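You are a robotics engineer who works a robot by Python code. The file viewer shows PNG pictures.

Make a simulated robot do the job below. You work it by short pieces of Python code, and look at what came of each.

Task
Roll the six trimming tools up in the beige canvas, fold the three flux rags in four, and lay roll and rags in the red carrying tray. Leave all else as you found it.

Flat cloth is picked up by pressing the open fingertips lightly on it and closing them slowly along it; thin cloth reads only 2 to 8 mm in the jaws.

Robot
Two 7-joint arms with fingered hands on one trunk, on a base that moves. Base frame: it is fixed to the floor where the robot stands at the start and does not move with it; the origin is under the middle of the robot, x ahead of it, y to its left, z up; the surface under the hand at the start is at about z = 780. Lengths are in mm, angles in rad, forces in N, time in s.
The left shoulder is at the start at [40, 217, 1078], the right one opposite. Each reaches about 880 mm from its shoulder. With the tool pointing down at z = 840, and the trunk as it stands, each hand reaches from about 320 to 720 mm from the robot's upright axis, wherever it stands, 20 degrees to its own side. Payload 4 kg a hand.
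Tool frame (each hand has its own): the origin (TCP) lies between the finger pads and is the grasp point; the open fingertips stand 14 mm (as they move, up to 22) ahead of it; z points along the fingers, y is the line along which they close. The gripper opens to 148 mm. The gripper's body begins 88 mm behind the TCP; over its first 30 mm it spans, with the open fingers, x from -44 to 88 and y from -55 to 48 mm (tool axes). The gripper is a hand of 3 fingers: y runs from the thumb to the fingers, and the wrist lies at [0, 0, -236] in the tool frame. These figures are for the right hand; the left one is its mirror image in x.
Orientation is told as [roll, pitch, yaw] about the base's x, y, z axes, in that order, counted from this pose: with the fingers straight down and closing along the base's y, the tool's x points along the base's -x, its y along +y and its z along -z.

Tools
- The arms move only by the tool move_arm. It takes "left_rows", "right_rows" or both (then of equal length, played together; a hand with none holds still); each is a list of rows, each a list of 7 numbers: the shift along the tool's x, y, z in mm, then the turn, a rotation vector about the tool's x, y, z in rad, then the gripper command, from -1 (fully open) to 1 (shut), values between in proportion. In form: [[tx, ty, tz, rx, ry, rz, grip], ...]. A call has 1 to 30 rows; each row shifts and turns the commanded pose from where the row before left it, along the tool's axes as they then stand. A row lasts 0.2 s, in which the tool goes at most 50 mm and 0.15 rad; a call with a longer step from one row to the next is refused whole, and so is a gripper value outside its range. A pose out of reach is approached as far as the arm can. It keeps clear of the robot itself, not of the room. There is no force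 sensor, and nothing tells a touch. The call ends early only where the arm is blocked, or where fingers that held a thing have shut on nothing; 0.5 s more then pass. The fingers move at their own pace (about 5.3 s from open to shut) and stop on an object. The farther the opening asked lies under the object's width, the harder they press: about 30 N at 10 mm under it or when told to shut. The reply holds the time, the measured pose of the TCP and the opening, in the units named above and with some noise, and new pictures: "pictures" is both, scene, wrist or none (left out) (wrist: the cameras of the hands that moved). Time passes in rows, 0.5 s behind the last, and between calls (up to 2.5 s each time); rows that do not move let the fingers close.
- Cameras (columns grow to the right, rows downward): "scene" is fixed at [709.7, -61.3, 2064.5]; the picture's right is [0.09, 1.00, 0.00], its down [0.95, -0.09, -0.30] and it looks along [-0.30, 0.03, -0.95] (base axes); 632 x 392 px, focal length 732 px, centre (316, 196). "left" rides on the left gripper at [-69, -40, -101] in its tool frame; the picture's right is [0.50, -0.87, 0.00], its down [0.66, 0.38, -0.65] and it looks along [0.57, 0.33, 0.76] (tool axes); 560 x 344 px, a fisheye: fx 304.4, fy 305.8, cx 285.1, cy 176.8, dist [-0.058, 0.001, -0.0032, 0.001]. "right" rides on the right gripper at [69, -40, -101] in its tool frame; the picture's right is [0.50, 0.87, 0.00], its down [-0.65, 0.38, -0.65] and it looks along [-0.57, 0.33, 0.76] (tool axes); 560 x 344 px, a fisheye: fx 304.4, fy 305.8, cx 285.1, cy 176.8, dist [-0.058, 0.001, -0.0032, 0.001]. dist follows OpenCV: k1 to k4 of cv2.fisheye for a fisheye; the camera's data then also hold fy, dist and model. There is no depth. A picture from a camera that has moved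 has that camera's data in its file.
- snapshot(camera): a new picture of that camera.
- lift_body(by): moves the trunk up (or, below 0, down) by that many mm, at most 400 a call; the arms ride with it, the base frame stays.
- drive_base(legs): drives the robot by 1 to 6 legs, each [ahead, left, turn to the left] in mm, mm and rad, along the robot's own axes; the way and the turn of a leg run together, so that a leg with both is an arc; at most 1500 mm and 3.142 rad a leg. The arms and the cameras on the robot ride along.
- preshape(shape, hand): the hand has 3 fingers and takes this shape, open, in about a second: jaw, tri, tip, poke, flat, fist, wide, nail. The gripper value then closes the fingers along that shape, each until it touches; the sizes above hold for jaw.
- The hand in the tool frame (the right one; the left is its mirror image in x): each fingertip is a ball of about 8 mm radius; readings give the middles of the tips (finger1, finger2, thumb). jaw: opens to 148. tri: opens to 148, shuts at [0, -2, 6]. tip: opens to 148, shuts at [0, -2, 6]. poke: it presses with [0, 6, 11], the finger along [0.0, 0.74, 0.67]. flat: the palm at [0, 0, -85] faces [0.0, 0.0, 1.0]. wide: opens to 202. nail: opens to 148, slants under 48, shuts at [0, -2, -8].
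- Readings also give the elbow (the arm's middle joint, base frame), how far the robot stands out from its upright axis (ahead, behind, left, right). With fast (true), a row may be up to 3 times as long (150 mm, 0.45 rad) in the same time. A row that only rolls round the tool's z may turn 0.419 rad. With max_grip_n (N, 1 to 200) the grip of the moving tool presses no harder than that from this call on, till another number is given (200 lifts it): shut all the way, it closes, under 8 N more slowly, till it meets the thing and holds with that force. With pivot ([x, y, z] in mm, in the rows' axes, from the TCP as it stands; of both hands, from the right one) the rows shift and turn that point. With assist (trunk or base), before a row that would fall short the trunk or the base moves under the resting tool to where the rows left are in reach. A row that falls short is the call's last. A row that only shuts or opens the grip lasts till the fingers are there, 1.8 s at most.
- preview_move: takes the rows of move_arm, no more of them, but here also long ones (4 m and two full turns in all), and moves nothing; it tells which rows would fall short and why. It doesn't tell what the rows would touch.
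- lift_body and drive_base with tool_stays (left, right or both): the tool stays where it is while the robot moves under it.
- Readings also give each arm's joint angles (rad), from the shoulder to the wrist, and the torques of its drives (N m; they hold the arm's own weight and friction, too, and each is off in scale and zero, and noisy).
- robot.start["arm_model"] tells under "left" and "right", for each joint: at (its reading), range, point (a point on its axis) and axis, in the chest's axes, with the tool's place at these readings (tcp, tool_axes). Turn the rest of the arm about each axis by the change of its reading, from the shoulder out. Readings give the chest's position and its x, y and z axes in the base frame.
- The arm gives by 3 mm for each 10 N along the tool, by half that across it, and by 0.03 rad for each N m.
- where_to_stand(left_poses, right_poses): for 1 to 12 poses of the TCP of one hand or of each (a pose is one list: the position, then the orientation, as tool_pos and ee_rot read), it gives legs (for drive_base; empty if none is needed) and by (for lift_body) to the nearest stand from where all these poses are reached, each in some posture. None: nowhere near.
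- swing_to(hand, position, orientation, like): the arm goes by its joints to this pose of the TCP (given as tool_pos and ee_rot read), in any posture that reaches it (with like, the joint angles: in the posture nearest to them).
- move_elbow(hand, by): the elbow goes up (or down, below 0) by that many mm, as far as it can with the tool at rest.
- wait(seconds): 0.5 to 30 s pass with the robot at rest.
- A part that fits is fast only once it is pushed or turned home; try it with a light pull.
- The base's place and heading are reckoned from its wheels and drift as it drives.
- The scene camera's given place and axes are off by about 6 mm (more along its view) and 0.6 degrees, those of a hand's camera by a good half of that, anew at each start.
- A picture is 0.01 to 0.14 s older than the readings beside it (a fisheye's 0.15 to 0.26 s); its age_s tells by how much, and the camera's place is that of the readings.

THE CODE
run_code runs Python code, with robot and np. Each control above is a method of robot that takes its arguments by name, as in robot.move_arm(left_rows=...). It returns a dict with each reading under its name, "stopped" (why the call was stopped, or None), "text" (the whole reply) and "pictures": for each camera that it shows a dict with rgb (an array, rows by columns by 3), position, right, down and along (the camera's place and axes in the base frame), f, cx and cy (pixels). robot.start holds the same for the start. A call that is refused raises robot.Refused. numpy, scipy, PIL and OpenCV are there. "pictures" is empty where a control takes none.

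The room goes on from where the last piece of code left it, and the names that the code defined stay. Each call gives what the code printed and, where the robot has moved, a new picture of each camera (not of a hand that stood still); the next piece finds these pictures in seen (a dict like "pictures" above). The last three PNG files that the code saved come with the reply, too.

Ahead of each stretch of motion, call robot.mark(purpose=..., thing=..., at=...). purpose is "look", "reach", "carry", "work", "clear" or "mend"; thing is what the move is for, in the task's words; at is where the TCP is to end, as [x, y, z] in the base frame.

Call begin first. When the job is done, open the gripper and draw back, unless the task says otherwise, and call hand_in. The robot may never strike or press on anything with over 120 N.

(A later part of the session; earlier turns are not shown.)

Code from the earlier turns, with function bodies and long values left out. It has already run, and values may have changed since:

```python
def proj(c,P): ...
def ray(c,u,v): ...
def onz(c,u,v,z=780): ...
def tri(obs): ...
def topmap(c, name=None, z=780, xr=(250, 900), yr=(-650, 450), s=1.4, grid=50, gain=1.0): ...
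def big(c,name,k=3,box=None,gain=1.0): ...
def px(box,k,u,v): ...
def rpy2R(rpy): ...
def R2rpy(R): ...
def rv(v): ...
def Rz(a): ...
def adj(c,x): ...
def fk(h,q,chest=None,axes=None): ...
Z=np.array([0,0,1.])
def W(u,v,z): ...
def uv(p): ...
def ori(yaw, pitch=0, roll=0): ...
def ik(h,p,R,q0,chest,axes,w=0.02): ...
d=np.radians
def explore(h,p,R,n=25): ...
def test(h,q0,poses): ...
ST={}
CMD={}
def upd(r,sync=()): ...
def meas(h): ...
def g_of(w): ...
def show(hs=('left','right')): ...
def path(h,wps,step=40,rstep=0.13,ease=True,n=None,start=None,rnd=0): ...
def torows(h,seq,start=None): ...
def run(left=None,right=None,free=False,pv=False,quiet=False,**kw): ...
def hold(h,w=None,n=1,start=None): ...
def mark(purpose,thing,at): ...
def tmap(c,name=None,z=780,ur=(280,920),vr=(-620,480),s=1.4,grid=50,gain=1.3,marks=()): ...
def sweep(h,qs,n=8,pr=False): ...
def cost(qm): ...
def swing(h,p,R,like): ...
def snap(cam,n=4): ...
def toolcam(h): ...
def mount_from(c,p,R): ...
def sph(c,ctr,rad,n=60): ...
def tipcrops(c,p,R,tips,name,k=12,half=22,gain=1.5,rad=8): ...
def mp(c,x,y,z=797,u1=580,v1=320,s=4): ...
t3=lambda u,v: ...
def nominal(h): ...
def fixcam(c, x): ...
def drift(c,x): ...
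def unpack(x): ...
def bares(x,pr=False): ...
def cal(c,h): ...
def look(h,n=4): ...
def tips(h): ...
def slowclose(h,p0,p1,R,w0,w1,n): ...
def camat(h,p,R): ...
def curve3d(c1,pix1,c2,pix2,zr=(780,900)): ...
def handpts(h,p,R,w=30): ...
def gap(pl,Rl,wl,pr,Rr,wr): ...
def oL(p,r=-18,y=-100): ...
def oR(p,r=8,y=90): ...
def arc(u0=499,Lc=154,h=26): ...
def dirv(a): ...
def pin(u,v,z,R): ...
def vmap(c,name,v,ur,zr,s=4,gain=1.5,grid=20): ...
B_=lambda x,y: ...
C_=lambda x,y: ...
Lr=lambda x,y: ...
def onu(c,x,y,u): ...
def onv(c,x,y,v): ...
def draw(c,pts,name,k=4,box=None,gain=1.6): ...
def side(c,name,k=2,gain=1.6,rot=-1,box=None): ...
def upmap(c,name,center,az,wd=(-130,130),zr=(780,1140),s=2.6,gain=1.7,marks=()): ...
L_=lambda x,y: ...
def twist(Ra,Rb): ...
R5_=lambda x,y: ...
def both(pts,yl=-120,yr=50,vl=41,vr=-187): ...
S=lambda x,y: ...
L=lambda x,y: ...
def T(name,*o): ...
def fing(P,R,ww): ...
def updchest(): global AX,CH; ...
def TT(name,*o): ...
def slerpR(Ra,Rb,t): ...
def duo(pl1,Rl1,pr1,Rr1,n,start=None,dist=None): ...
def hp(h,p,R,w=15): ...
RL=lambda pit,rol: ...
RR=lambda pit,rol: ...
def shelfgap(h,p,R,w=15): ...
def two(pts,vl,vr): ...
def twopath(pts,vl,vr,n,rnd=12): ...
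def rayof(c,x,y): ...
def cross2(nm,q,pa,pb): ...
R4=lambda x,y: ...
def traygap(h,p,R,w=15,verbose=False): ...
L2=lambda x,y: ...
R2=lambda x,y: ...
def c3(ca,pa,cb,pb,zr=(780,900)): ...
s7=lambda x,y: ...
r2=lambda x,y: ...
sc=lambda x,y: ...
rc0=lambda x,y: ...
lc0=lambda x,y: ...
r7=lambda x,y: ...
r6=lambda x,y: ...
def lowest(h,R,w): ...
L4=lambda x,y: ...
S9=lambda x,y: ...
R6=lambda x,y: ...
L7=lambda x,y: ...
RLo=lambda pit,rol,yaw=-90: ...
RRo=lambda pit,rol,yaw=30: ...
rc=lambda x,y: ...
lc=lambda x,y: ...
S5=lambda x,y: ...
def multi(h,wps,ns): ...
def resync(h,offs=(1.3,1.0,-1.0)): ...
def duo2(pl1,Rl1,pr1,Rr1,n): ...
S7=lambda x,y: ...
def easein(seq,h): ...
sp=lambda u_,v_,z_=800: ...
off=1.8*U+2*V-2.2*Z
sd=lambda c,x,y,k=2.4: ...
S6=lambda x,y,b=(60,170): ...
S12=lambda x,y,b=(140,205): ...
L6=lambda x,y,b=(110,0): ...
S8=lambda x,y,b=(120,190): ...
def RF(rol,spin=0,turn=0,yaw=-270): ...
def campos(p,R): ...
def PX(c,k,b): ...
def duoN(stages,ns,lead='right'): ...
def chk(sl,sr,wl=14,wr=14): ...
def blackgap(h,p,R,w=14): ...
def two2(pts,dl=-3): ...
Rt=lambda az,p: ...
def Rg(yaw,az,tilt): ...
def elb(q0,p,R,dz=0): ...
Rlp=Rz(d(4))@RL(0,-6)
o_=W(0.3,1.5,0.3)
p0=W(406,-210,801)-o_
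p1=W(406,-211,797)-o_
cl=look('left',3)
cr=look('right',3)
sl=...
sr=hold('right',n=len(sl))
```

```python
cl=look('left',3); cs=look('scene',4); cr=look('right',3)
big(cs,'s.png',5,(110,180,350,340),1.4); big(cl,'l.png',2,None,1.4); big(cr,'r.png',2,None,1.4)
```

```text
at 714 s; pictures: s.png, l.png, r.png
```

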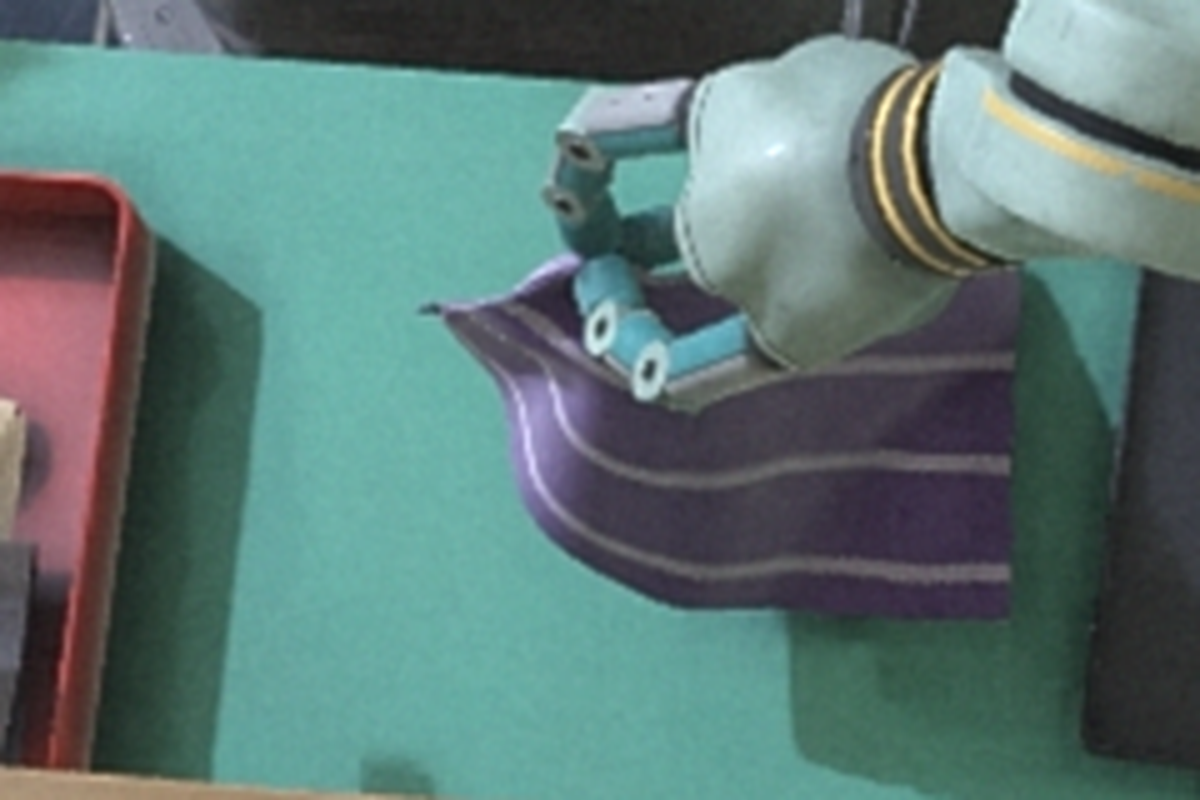

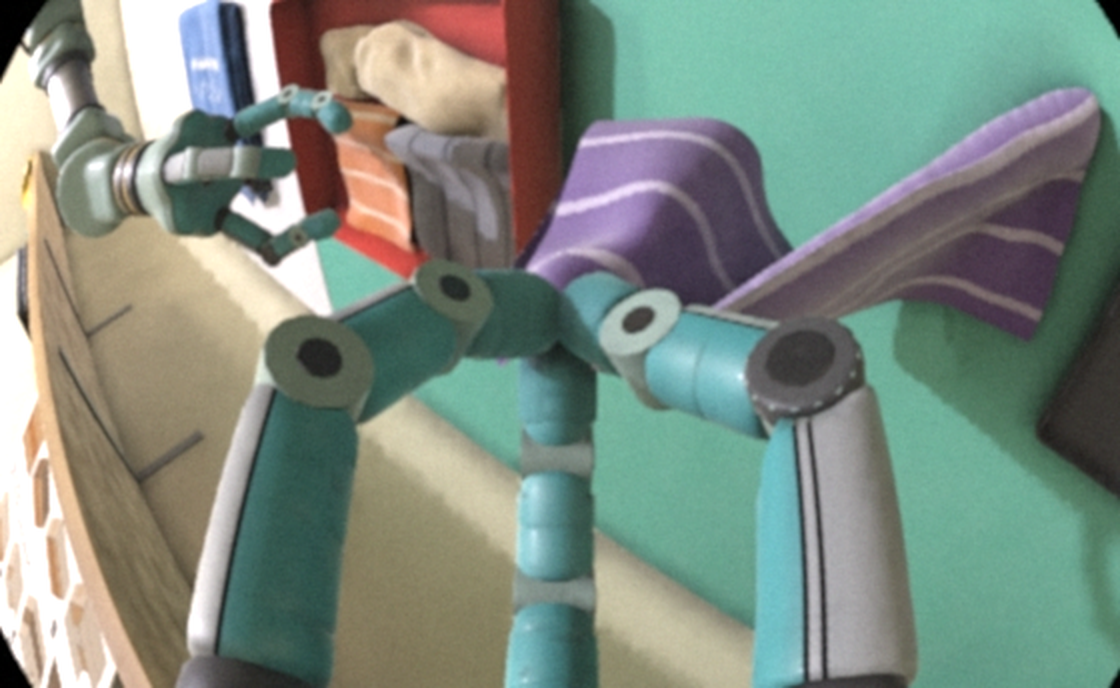

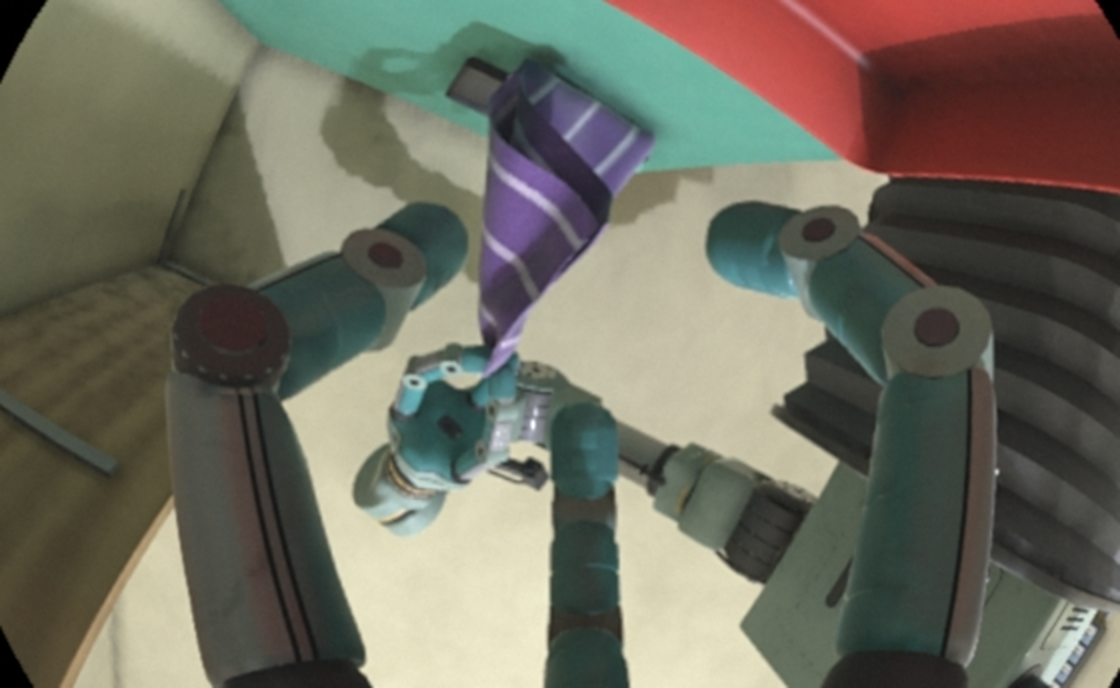

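```python
big(cs,'s.png',12,(180,215,270,290),1.5); big(cl,'l.png',6,(245,45,410,190),1.4); big(cr,'r.png',6,(225,20,345,195),1.6)
```

```text
at 714 s; pictures: s.png, l.png, r.png
```

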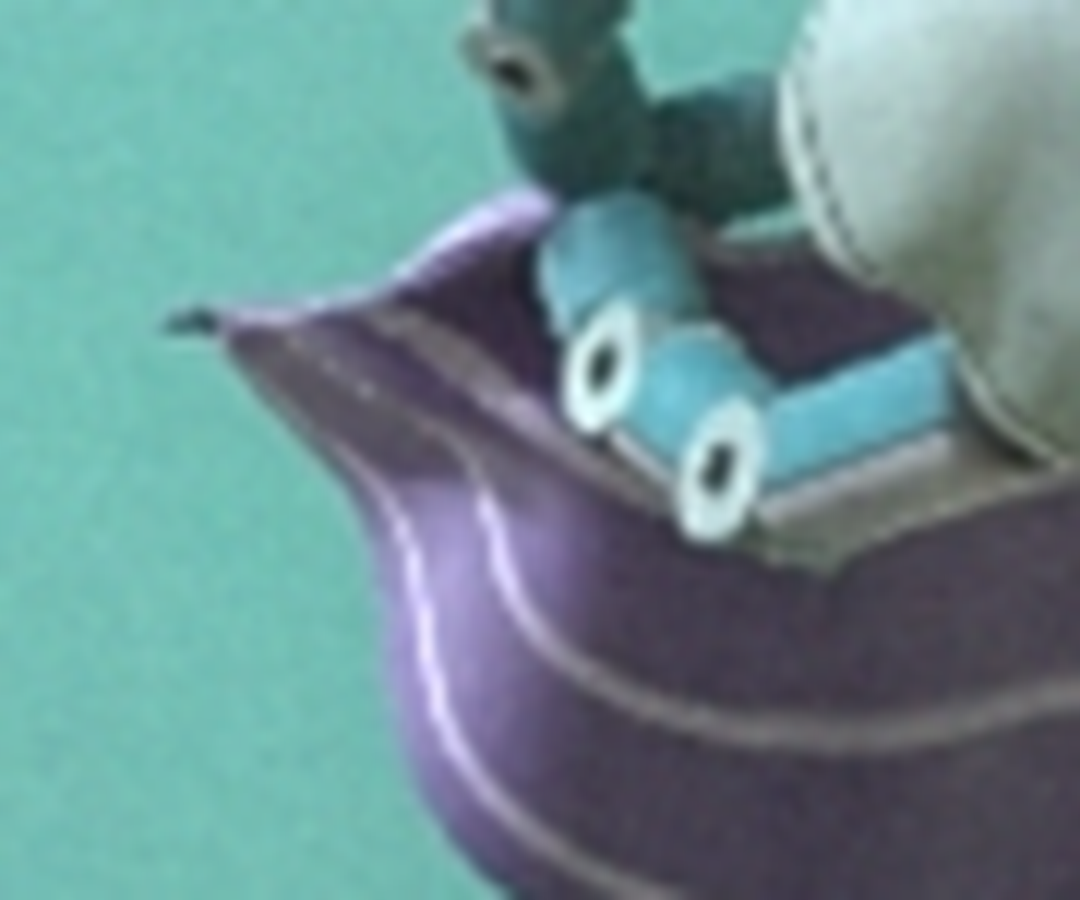

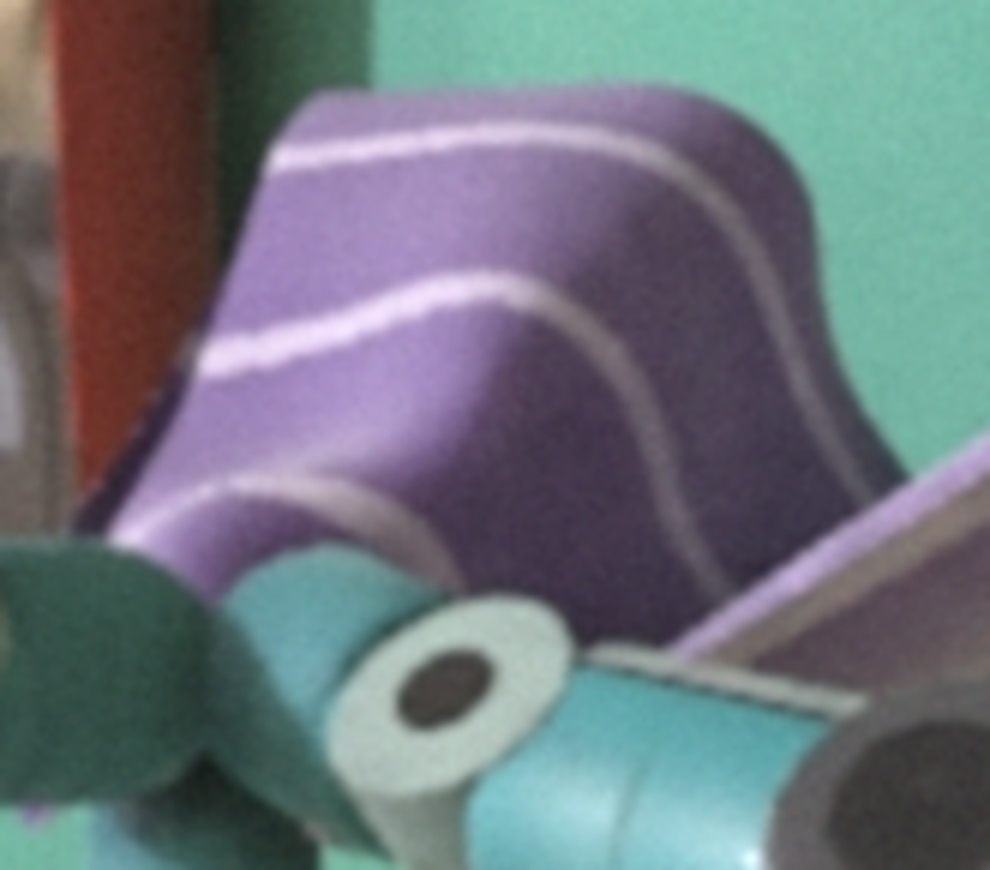

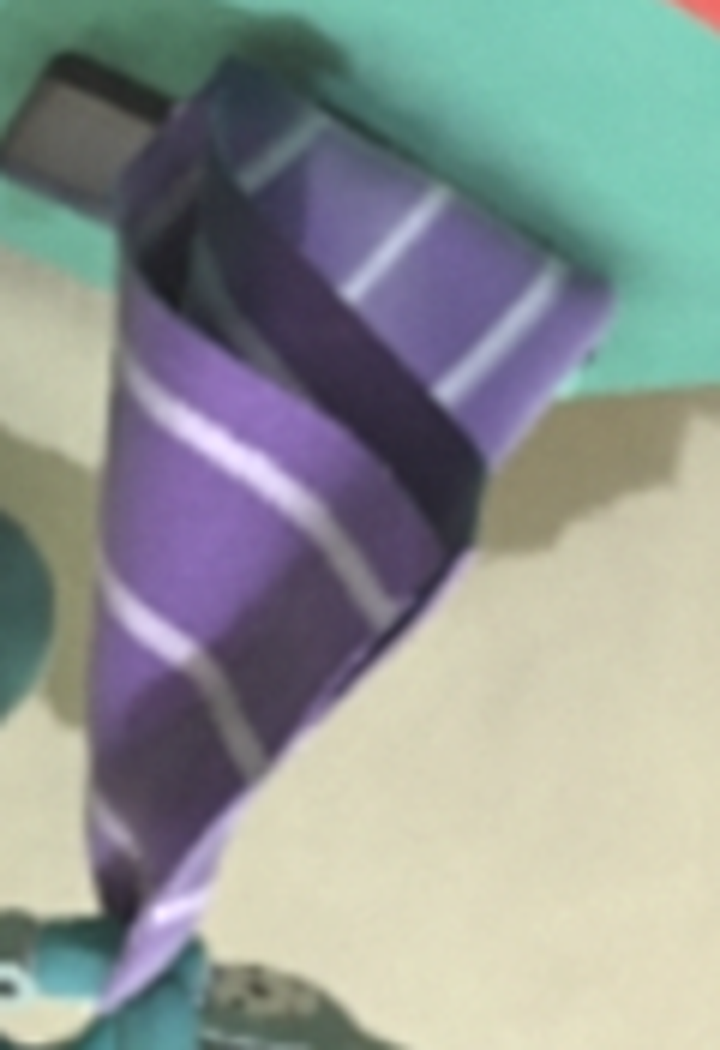

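```python
S_=PX(cs,12,(180,215)); L_=PX(cl,6,(245,45)); R_=PX(cr,6,(225,20))
Cn=TT('near corner',S_(160,328),L_(315,92),R_(487,470))
TT('near corner lr',L_(315,92),R_(487,470)); TT('near corner sr',S_(160,328),R_(487,470))
Cf=TT('far corner',S_(218,335),R_(445,555))
TT('near s1',L_(270,160),R_(474,550)); TT('near s2',L_(197,362),R_(330,700))
TT('far s2 edge',S_(290,332),R_(262,775)); TT('far s1 edge',S_(232,335),R_(395,622)); TT('far s3 edge',S_(372,312),R_(145,870))
TT('far s2 kink',S_(478,480),R_(195,660));TT('far s1 kink',S_(385,490),R_(318,515)); TT('far hem kink',S_(350,490),R_(370,455))
TT('near hem 1',L_(500,90),R_(380,350));TT('near hem 1',L_(650,86),R_(300,270))
print(np.round(uv(CMD['right'][0])))
```

```text
near corner [ 426.9 -162.   879.9] [6.2 5.  5.6]
near corner lr [ 432.2 -170.1  877. ] [1. 1.]
near corner sr [ 425.1 -158.5  876.4] [4.7 4.7]
far corner [ 425.8 -148.6  891.8] [1.2 1.2]
near s1 [ 432.6 -167.2  891.3] [4.3 4.3]
near s2 [ 440.7 -147.   927.4] [6.8 6.8]
far s2 edge [ 435.7 -130.7  943.2] [0.1 0.1]
far s1 edge [ 428.4 -144.4  906.6] [0.4 0.4]
far s3 edge [ 442.3 -114.9  971.9] [2.9 2.9]
far s2 kink [ 451.4 -105.6  929.4] [0.8 0.8]
far s1 kink [ 445.5 -123.2  893.4] [0.6 0.6]
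far hem kink [ 442.8 -130.2  879.2] [0.8 0.8]
near hem 1 [ 442.6 -148.6  860.1] [12.4 12.4]
near hem 1 [ 450.3 -131.1  847.1] [22.2 22.2]
[ 475. -350.  935.]
at 714 s; pictures: none, as the robot has not moved
```

```python
Rc=Rz(d(-24))@RR(0,68); Pc=W(434,-136,900)-Rc[:,2]*6
pre=Pc-Rc[:,2]*55
fing(Pc,Rc,60); print(traygap('right',Pc,Rc,60),traygap('right',pre,Rc,60),gap(*CMD['left'],15,Pc,Rc,60))
sr=path('right',[(pre-Rc[:,2]*45+Z*3,Rz(d(-18))@RR(0,66),60),(pre-off,Rc,60)],rnd=1,n=8)
chk(hold('left',n=len(sr)),sr,15,60)
test('right',ST['right_joint angles'],[('pre',pre,Rc),('Pc',Pc,Rc)])
```

```text
f1 [ 412. -140.  869.]
   f2 [ 422. -117.  931.]
   th [ 469. -151.  900.]
(29, 858) (53, 879) (np.float64(45.8), (np.int64(7), np.int64(16)))
dist [254, 230, 207, 184, 163, 144, 127, 121]
gap 68.2 shelf 120 132 tray 234 54 low 978 881
left 8 max step 0.0 0.0
right 8 max step 27.3 0.07
every row is in reach

pre                    [ 1.78  0.7  -2.13  2.42  0.02 -0.6   0.29] err 0.1 0.001 elbow [ 330. -642. 1125.] wrist [ 322. -387. 1011.]
Pc                     [ 1.7   0.55 -2.08  2.29  0.03 -0.65  0.33] err 0.0 0.0 elbow [ 362. -594. 1106.] wrist [ 343. -341.  991.]
at 714 s; pictures: scene
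```

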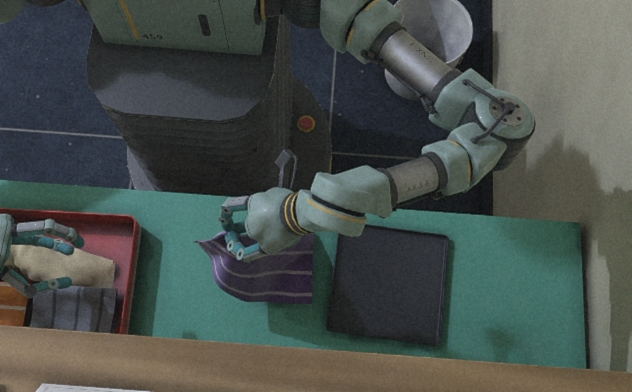

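```python
test('right',ST['right_joint angles'],[(str(i),)+s[:2] for i,s in enumerate(sr)]+[('Pc',Pc,Rc)])
r=robot.preview_move(right_rows=torows('right',sr+path('right',[(Pc,Rc,60)],n=4,start=sr[-1]))); print(r['text'][:1200])
```

```text
0                      [ 1.52  1.03 -1.6   1.86 -0.96  0.95  0.2 ] err 0.0 0.0 elbow [ 249. -725. 1069.] wrist [ 460. -543. 1052.]
1                      [ 1.53  1.05 -1.62  1.99 -1.    0.77  0.39] err 0.0 0.0 elbow [ 246. -728. 1070.] wrist [ 433. -521. 1049.]
2                      [ 1.57  1.04 -1.69  2.11 -1.08  0.58  0.63] err 0.0 0.0 elbow [ 247. -727. 1077.] wrist [ 406. -499. 1046.]
3                      [ 1.67  1.01 -1.83  2.23 -1.27  0.36  0.97] err 0.0 0.0 elbow [ 255. -721. 1094.] wrist [ 379. -476. 1044.]
4                      [ 1.52  0.99 -1.66  2.33 -1.89  0.42  1.57] err 0.1 0.001 elbow [ 263. -715. 1065.] wrist [ 354. -452. 1040.]
5                      [ 1.34  0.92 -1.48  2.4  -2.29  0.58  1.88] err 0.0 0.0 elbow [ 276. -700. 1027.] wrist [ 336. -427. 1032.]
6                      [ 1.22  0.83 -1.38  2.43 -2.59  0.74  2.04] err 0.0 0.0 elbow [ 290. -678.  992.] wrist [ 322. -401. 1021.]
7                      [ 1.17  0.79 -1.36  2.43 -2.69  0.8   2.08] err 0.0 0.0 elbow [ 297. -665.  978.] wrist [ 320. -389. 1013.]
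Pc                     [ 1.14  0.62 -1.38  2.29 -2.77  0.83  2.08] err 0.0 0.0 elbow [ 324. -617.  953.] wrist [ 343. -341.  991.]
every row is in reach
right fingertips at the last pose, as now bent (base frame): [[386.0, -203.0, 867.0], [400.0, -182.0, 929.0], [440.0, -223.0, 898.0]]
at 714 s; pictures: scene
```

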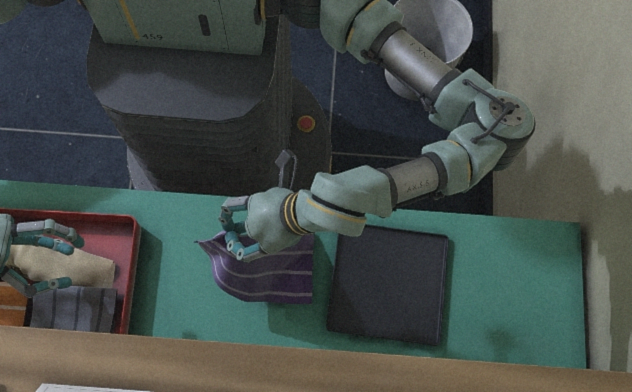

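```python
for tn in(-8,-12):
    Rc=Rz(d(tn))@RR(0,68); Pc=W(435,-132,900)-Rc[:,2]*6
    pre=Pc-Rc[:,2]*60
    sr=path('right',[(pre-Rc[:,2]*45+Z*3,Rz(d(tn*0.7))@RR(0,66),60),(pre-off,Rc,60)],rnd=1,n=8)
    test('right',ST['right_joint angles'],[(str(i),)+s[:2] for i,s in enumerate(sr)]+[('Pc',Pc,Rc)])
    print(traygap('right',Pc,Rc,60),traygap('right',pre,Rc,60),gap(*CMD['left'],15,Pc,Rc,60))
```

```text
0                      [ 1.52  1.02 -1.59  1.83 -0.95  0.99  0.16] err 0.0 0.0 elbow [ 253. -722. 1068.] wrist [ 467. -543. 1052.]
1                      [ 1.52  1.01 -1.6   1.91 -0.96  0.88  0.26] err 0.0 0.0 elbow [ 256. -721. 1067.] wrist [ 453. -523. 1049.]
2                      [ 1.52  1.   -1.61  1.98 -0.98  0.76  0.38] err 0.0 0.0 elbow [ 260. -717. 1067.] wrist [ 438. -503. 1047.]
3                      [ 1.54  0.97 -1.64  2.05 -1.01  0.64  0.5 ] err 0.0 0.0 elbow [ 267. -712. 1069.] wrist [ 424. -483. 1045.]
4                      [ 1.56  0.94 -1.69  2.11 -1.05  0.51  0.63] err 0.0 0.0 elbow [ 276. -705. 1073.] wrist [ 412. -462. 1040.]
5                      [ 1.59  0.89 -1.77  2.15 -1.11  0.37  0.78] err 0.0 0.0 elbow [ 289. -693. 1080.] wrist [ 402. -442. 1033.]
6                      [ 1.66  0.82 -1.9   2.17 -1.14  0.19  0.92] err 0.0 0.0 elbow [ 306. -675. 1094.] wrist [ 396. -421. 1022.]
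7                      [ 1.7   0.78 -1.97  2.17 -1.14  0.1   0.97] err 0.0 0.0 elbow [ 315. -664. 1103.] wrist [ 394. -411. 1015.]
Pc                     [ 1.4   0.65 -1.66  2.08 -1.92  0.33  1.55] err 0.1 0.001 elbow [ 342. -624. 1025.] wrist [ 404. -354.  991.]
(29, 858) (58, 881) (np.float64(47.6), (np.int64(7), np.int64(16)))
0                      [ 1.52  1.02 -1.59  1.83 -0.95  0.98  0.17] err 0.0 0.0 elbow [ 252. -723. 1068.] wrist [ 465. -543. 1052.]
1                      [ 1.52  1.02 -1.6   1.93 -0.97  0.85  0.29] err 0.0 0.0 elbow [ 253. -723. 1068.] wrist [ 448. -523. 1049.]
2                      [ 1.53  1.01 -1.63  2.01 -1.    0.72  0.43] err 0.0 0.0 elbow [ 256. -720. 1069.] wrist [ 430. -503. 1047.]
3                      [ 1.56  0.99 -1.67  2.1  -1.05  0.58  0.59] err 0.0 0.0 elbow [ 262. -716. 1073.] wrist [ 413. -482. 1045.]
4                      [ 1.6   0.95 -1.76  2.16 -1.12  0.42  0.77] err 0.0 0.0 elbow [ 273. -708. 1082.] wrist [ 397. -461. 1040.]
5                      [ 1.71  0.89 -1.92  2.21 -1.2   0.22  0.98] err 0.0 0.0 elbow [ 289. -692. 1104.] wrist [ 386. -440. 1033.]
6                      [ 1.52  0.86 -1.71  2.24 -1.83  0.31  1.54] err 0.1 0.001 elbow [ 299. -683. 1061.] wrist [ 377. -418. 1022.]
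7                      [ 1.44  0.83 -1.64  2.24 -2.    0.36  1.66] err 0.0 0.0 elbow [ 303. -676. 1042.] wrist [ 375. -408. 1015.]
Pc                     [ 1.31  0.65 -1.55  2.14 -2.23  0.46  1.78] err 0.0 0.0 elbow [ 335. -625. 1000.] wrist [ 388. -351.  991.]
(29, 858) (59, 881) (np.float64(46.5), (np.int64(7), np.int64(16)))
at 714 s; pictures: none, as the robot has not moved
```

```python
for tn,ro in((-5,58),(-10,56)):
    Rc=Rz(d(tn))@RR(0,ro); Pc=W(435,-132,900)-Rc[:,2]*6
    pre=Pc-Rc[:,2]*60
    sr=path('right',[(pre-Rc[:,2]*45+Z*3,Rz(d(tn*0.7))@RR(0,ro),60),(pre-off,Rc,60)],rnd=1,n=8)
    test('right',ST['right_joint angles'],[(str(i),)+s[:2] for i,s in enumerate(sr)][1::2]+[('Pc',Pc,Rc)])
    print(traygap('right',Pc,Rc,60),traygap('right',pre,Rc,60),gap(*CMD['left'],15,Pc,Rc,60),gap(*CMD['left'],15,Pc,Rc,14))
```

```text
1                      [ 1.56  0.99 -1.62  1.9  -1.    0.91  0.3 ] err 0.0 0.0 elbow [ 262. -716. 1077.] wrist [ 457. -517. 1063.]
3                      [ 1.64  0.92 -1.67  2.02 -1.09  0.74  0.59] err 0.0 0.0 elbow [ 281. -701. 1093.] wrist [ 435. -468. 1076.]
5                      [ 1.71  0.82 -1.77  2.1  -1.22  0.56  0.89] err 0.0 0.0 elbow [ 305. -674. 1112.] wrist [ 417. -421. 1077.]
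7                      [ 1.74  0.73 -1.86  2.12 -1.36  0.41  1.13] err 0.0 0.0 elbow [ 326. -649. 1121.] wrist [ 411. -389. 1062.]
Pc                     [ 1.68  0.57 -1.89  2.05 -1.64  0.33  1.44] err 0.0 0.0 elbow [ 360. -599. 1105.] wrist [ 417. -336. 1028.]
(52, 863) (77, 895) (np.float64(38.7), (np.int64(7), np.int64(17))) (np.float64(46.6), (np.int64(7), np.int64(17)))
1                      [ 1.58  1.   -1.63  1.92 -1.02  0.89  0.35] err 0.0 0.0 elbow [ 260. -718. 1080.] wrist [ 452. -515. 1066.]
3                      [ 1.68  0.93 -1.71  2.08 -1.16  0.69  0.73] err 0.0 0.0 elbow [ 278. -702. 1102.] wrist [ 422. -463. 1082.]
5                      [ 1.77  0.82 -1.8   2.17 -1.43  0.53  1.18] err 0.0 0.0 elbow [ 304. -673. 1127.] wrist [ 399. -413. 1087.]
7                      [ 1.71  0.73 -1.78  2.2  -1.78  0.51  1.56] err 0.0 0.0 elbow [ 327. -649. 1114.] wrist [ 390. -380. 1071.]
Pc                     [ 1.58  0.58 -1.74  2.11 -2.03  0.53  1.74] err 0.0 0.0 elbow [ 359. -602. 1078.] wrist [ 400. -329. 1035.]
(57, 864) (82, 897) (np.float64(35.0), (np.int64(7), np.int64(17))) (np.float64(43.4), (np.int64(7), np.int64(17)))
at 714 s; pictures: none, as the robot has not moved
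```

```python
tn,ro=-8,58
Rc=Rz(d(tn))@RR(0,ro); Pc=W(435,-132,900)-Rc[:,2]*6
pre=Pc-Rc[:,2]*58-Z*6
sr=path('right',[(pre-Rc[:,2]*45-Z*10,Rz(d(tn*0.7))@RR(0,ro),60),(pre-off,Rc,60)],rnd=1,n=8)
chk(hold('left',n=len(sr)),sr,15,60)
mark('reach','purple flux rag',Pc)
r=run(right=sr)
cl=look('left',3); cs=look('scene',4); cr=look('right',3)
big(cs,'s.png',8,(140,195,290,300),1.5); big(cl,'l.png',3,(150,0,450,200),1.4); big(cr,'r.png',3,(120,0,460,260),1.5)
```

```text
dist [255, 231, 208, 184, 162, 142, 123, 116]
gap 63.1 shelf 120 125 tray 234 70 low 978 890
left 8 max step 0.0 0.0
right 8 max step 25.0 0.028
every row is in reach

right uvz [ 428.2 -185.5  928.5] meas-cmd [ 2.6  2.3 -1.6] drot [-0.001 -0.001  0.004] w 59.9 q [ 1.85  0.68 -2.01  2.17 -1.62  0.26  1.52] elbow [ 332. -640. 1147.]
t 716.0 stopped None chest [   4. -212. 1077.]
at 716 s; pictures: scene, right, s.png, l.png, r.png
```

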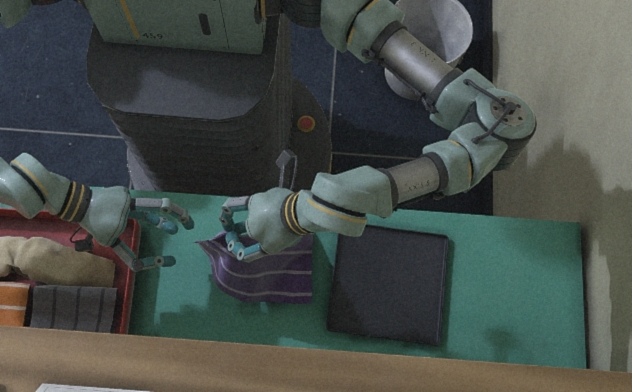

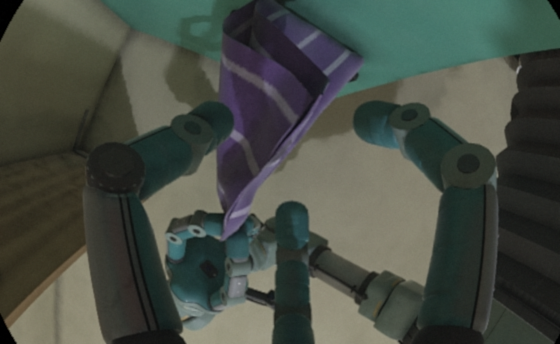

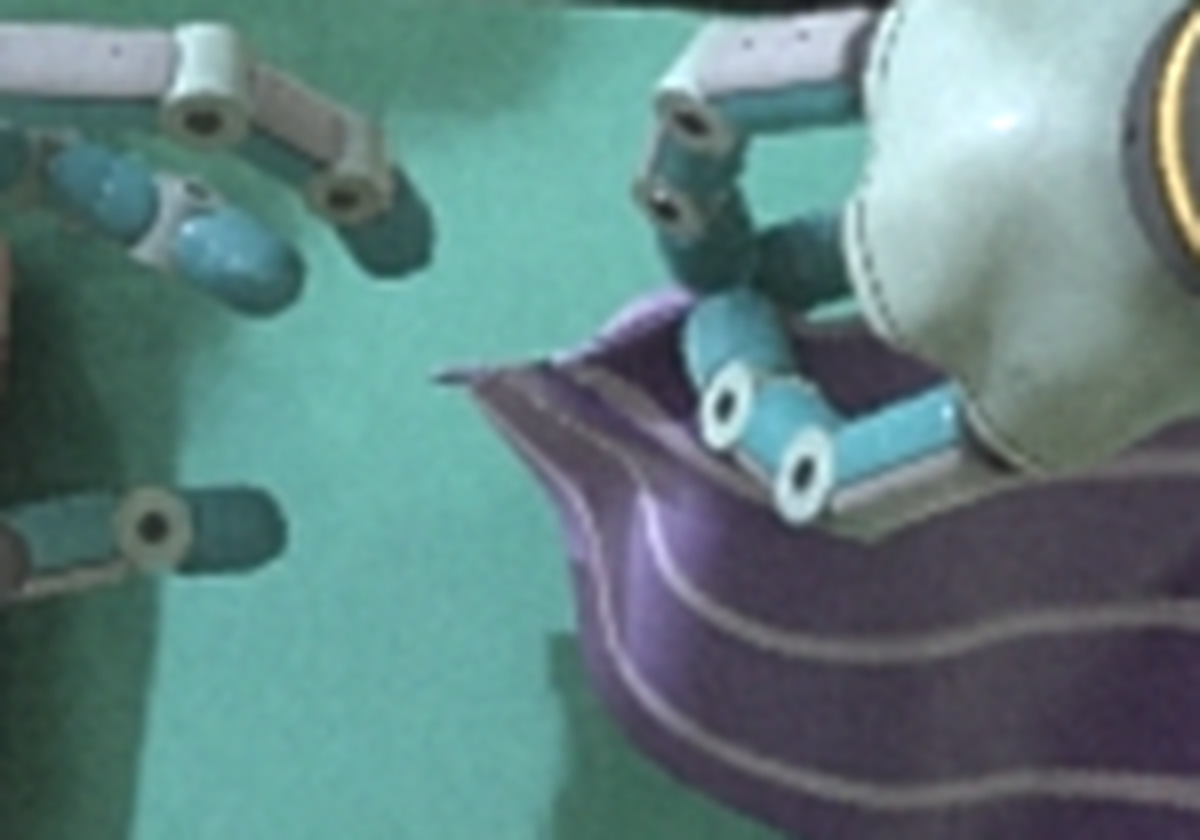

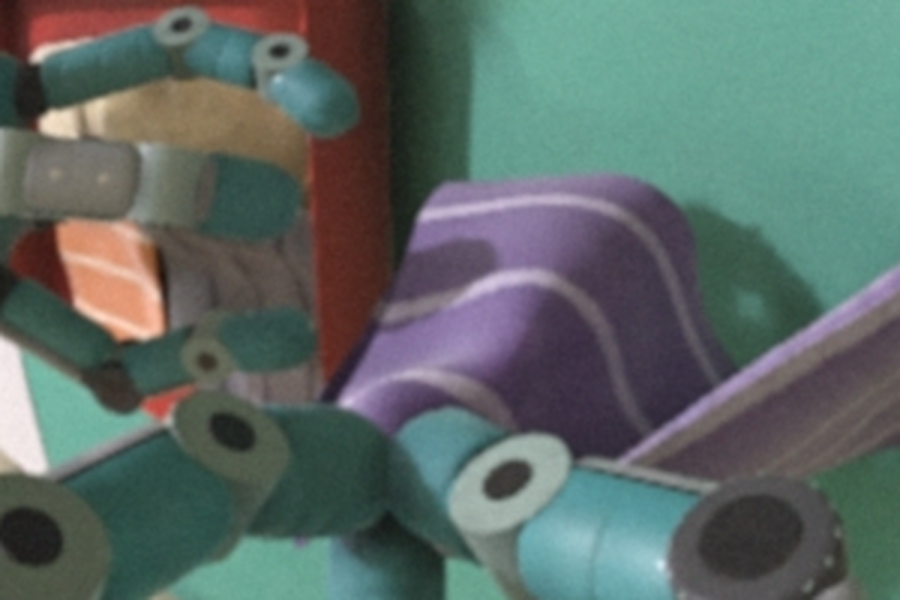

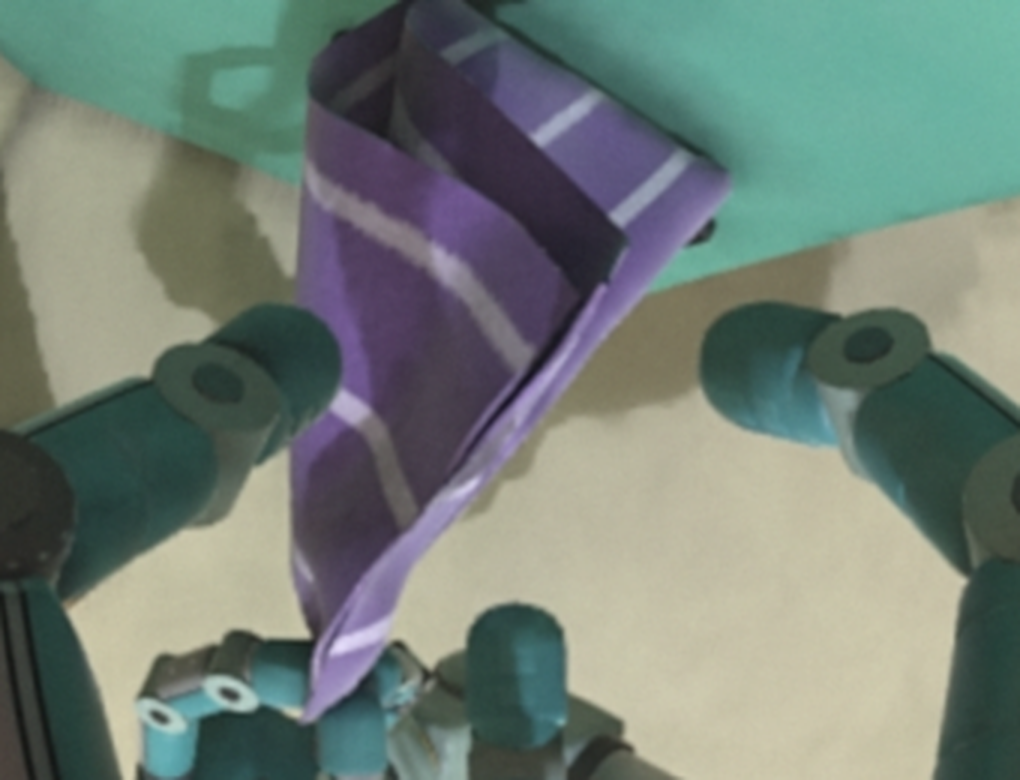

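```python
S2=PX(cs,8,(140,195)); L2=PX(cl,3,(150,0)); R2=PX(cr,3,(120,0))
Cn=TT('near corner',S2(432,378),L2(442,183),R2(628,238)); TT(' rr',R_(487,470),R2(628,238)); TT(' sr',S2(432,378),R2(628,238)); TT(' lr',L2(442,183),R2(628,238))
Cf=TT('far corner',S2(470,388),R2(580,296)); TT(' rr',R_(445,555),R2(580,296))
TT('far s1',S2(482,385),R2(525,365)); TT(' rr',R_(395,622),R2(525,365))
TT('far s2',S2(515,383),R2(410,528)); TT(' rr',R_(262,775),R2(410,528))
TT('s1 kink',S2(580,495),R2(445,262));TT(' rr',R_(318,515),R2(445,262))
P,R=meas('right'); fing(P,R,60)
tips_=[P+R@(np.array(t)*38+[0,0,6]) for t in([0.866,0.5,0],[-0.866,0.5,0],[0,-1,0])]
draw(cs,tips_+[('Pc',Pc+Rc[:,2]*6)],'s.png',8,(140,195,290,300),1.5)
draw(cr,tips_+[('Pc',Pc+Rc[:,2]*6)],'r.png',3,(120,0,460,260),1.5)
draw(cl,tips_+[('Pc',Pc+Rc[:,2]*6)],'l.png',3,(150,0,450,200),1.5)
```

```text
near corner [ 425.2 -160.2  883.9] [4.2 4.3 3.1]
 rr [ 417.6 -118.2  868.9] [0.3 0.3]
 sr [ 423.2 -157.7  880.5] [2. 2.]
 lr [ 428.  -165.6  882.7] [1.3 1.3]
far corner [ 426.1 -147.8  891.9] [0.7 0.7]
 rr [ 426.6 -147.   891.5] [0.1 0.1]
far s1 [ 429.1 -142.7  907.6] [0.7 0.7]
 rr [ 430.6 -149.9  907.5] [0.7 0.7]
far s2 [ 435.9 -130.1  945.5] [0.8 0.8]
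 rr [ 436.1 -134.6  944.1] [1.2 1.2]
s1 kink [ 449.  -122.4  893.5] [2.4 2.4]
 rr [ 451.6 -146.7  896.2] [0.9 0.9]
   f1 [ 408. -195.  897.]
   f2 [ 412. -161.  953.]
   th [ 467. -186.  925.]
at 716 s; pictures: s.png, r.png, l.png
```

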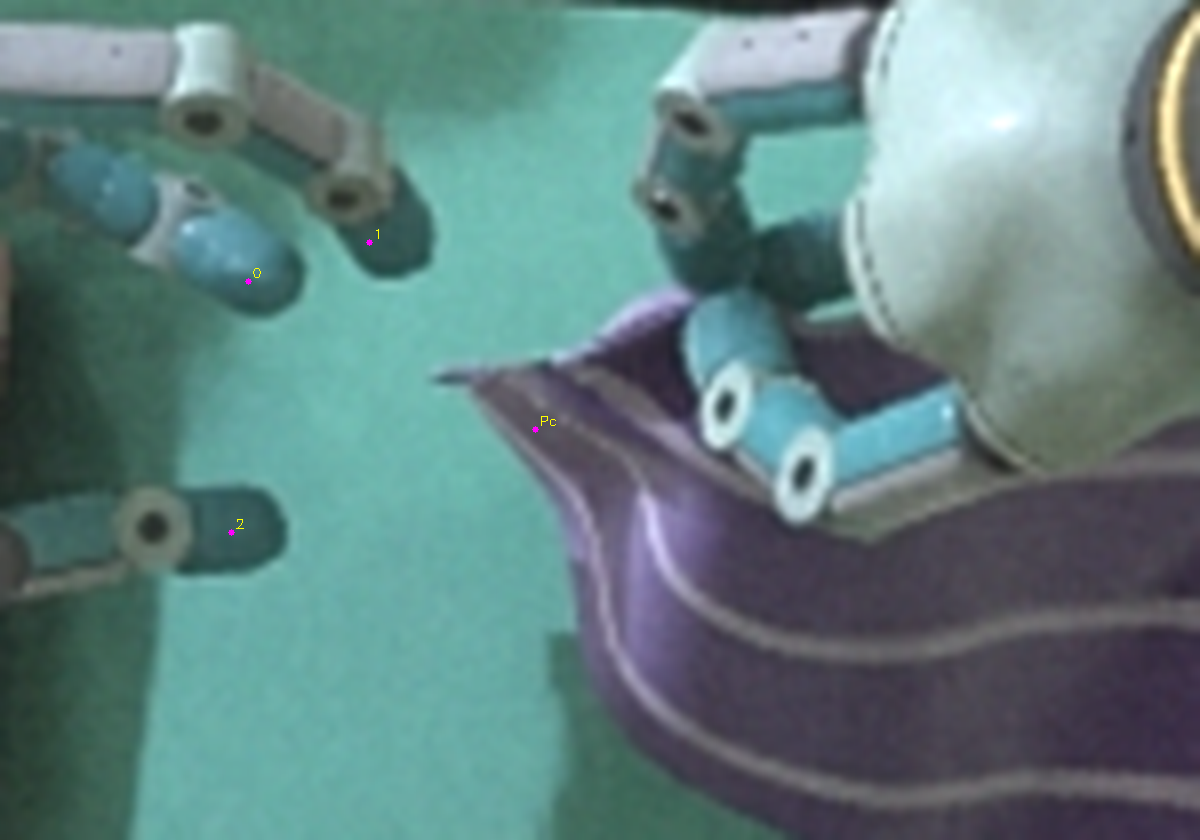

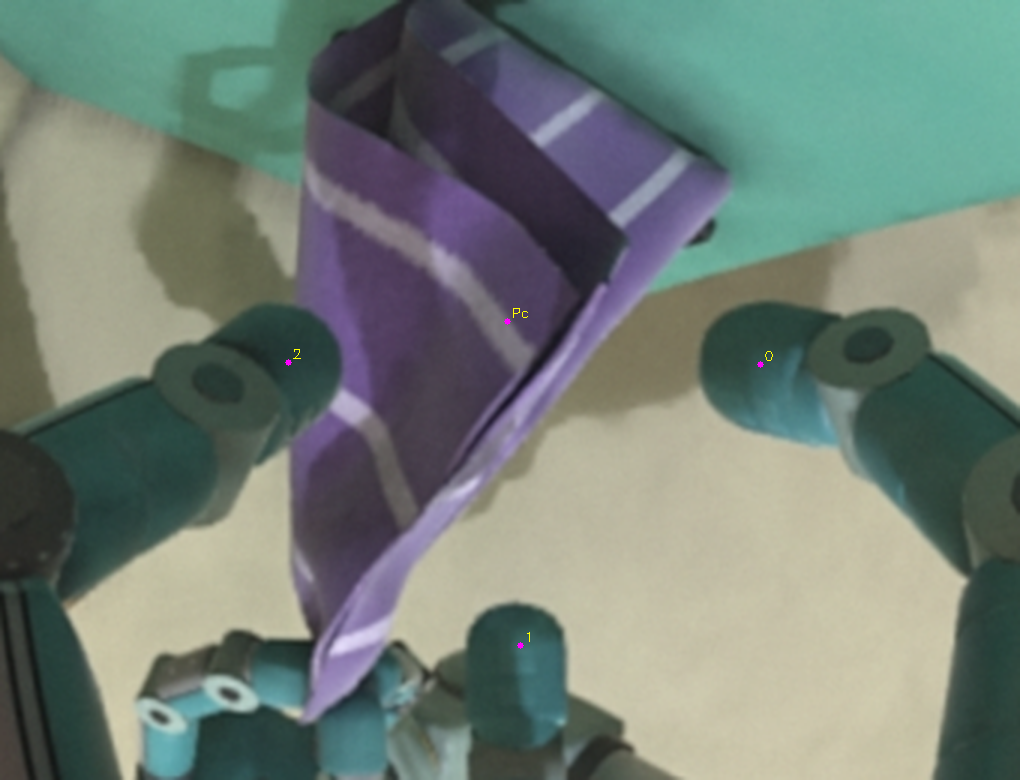

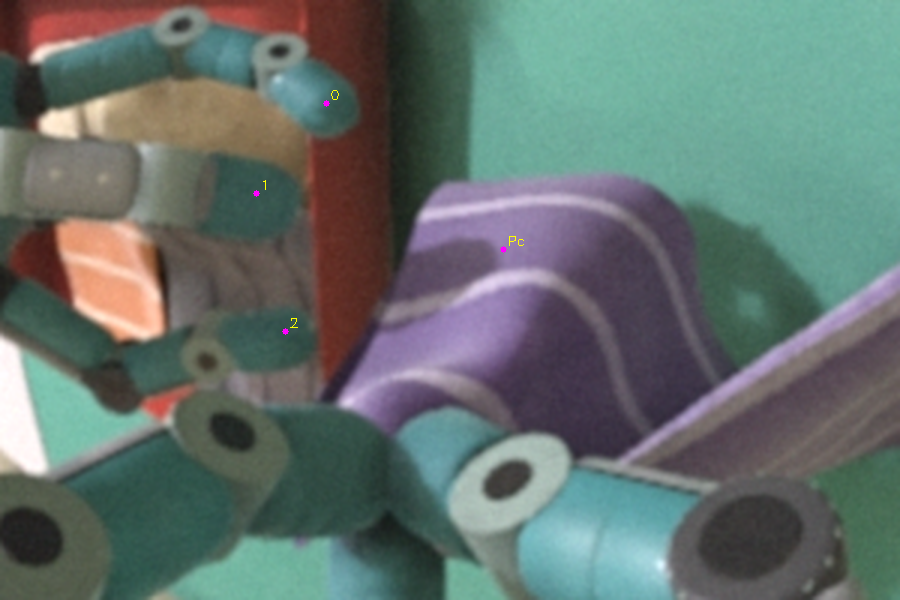

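```python
Pc=W(435,-130,901)-Rc[:,2]*6; pc=Pc-W(2.4,2.2,-1.7)
sr=path('right',[(pc,Rc,44)],n=5)
sr+=slowclose('right',pc,pc,Rc,44,10,5)+hold('right',n=1,start=(pc,Rc,1.0))
mark('reach','purple flux rag',Pc)
r=run(right=sr,max_grip_n=20)
cl=look('left',3); cs=look('scene',4); cr=look('right',3)
big(cs,'s.png',8,(140,195,290,300),1.5); big(cl,'l.png',3,(150,0,450,200),1.4); big(cr,'r.png',3,(120,0,460,260),1.5)
```

```text
right uvz [ 434.  -134.3  904.8] meas-cmd [ 2.1  3.  -1.1] drot [-0.002 -0.001  0.004] w 17.5 q [ 1.7   0.55 -1.9   2.1  -2.01  0.34  1.84] elbow [ 363. -598. 1111.]
t 720.0 stopped None chest [   4. -212. 1078.]
at 720 s; pictures: scene, right, s.png, l.png, r.png
```

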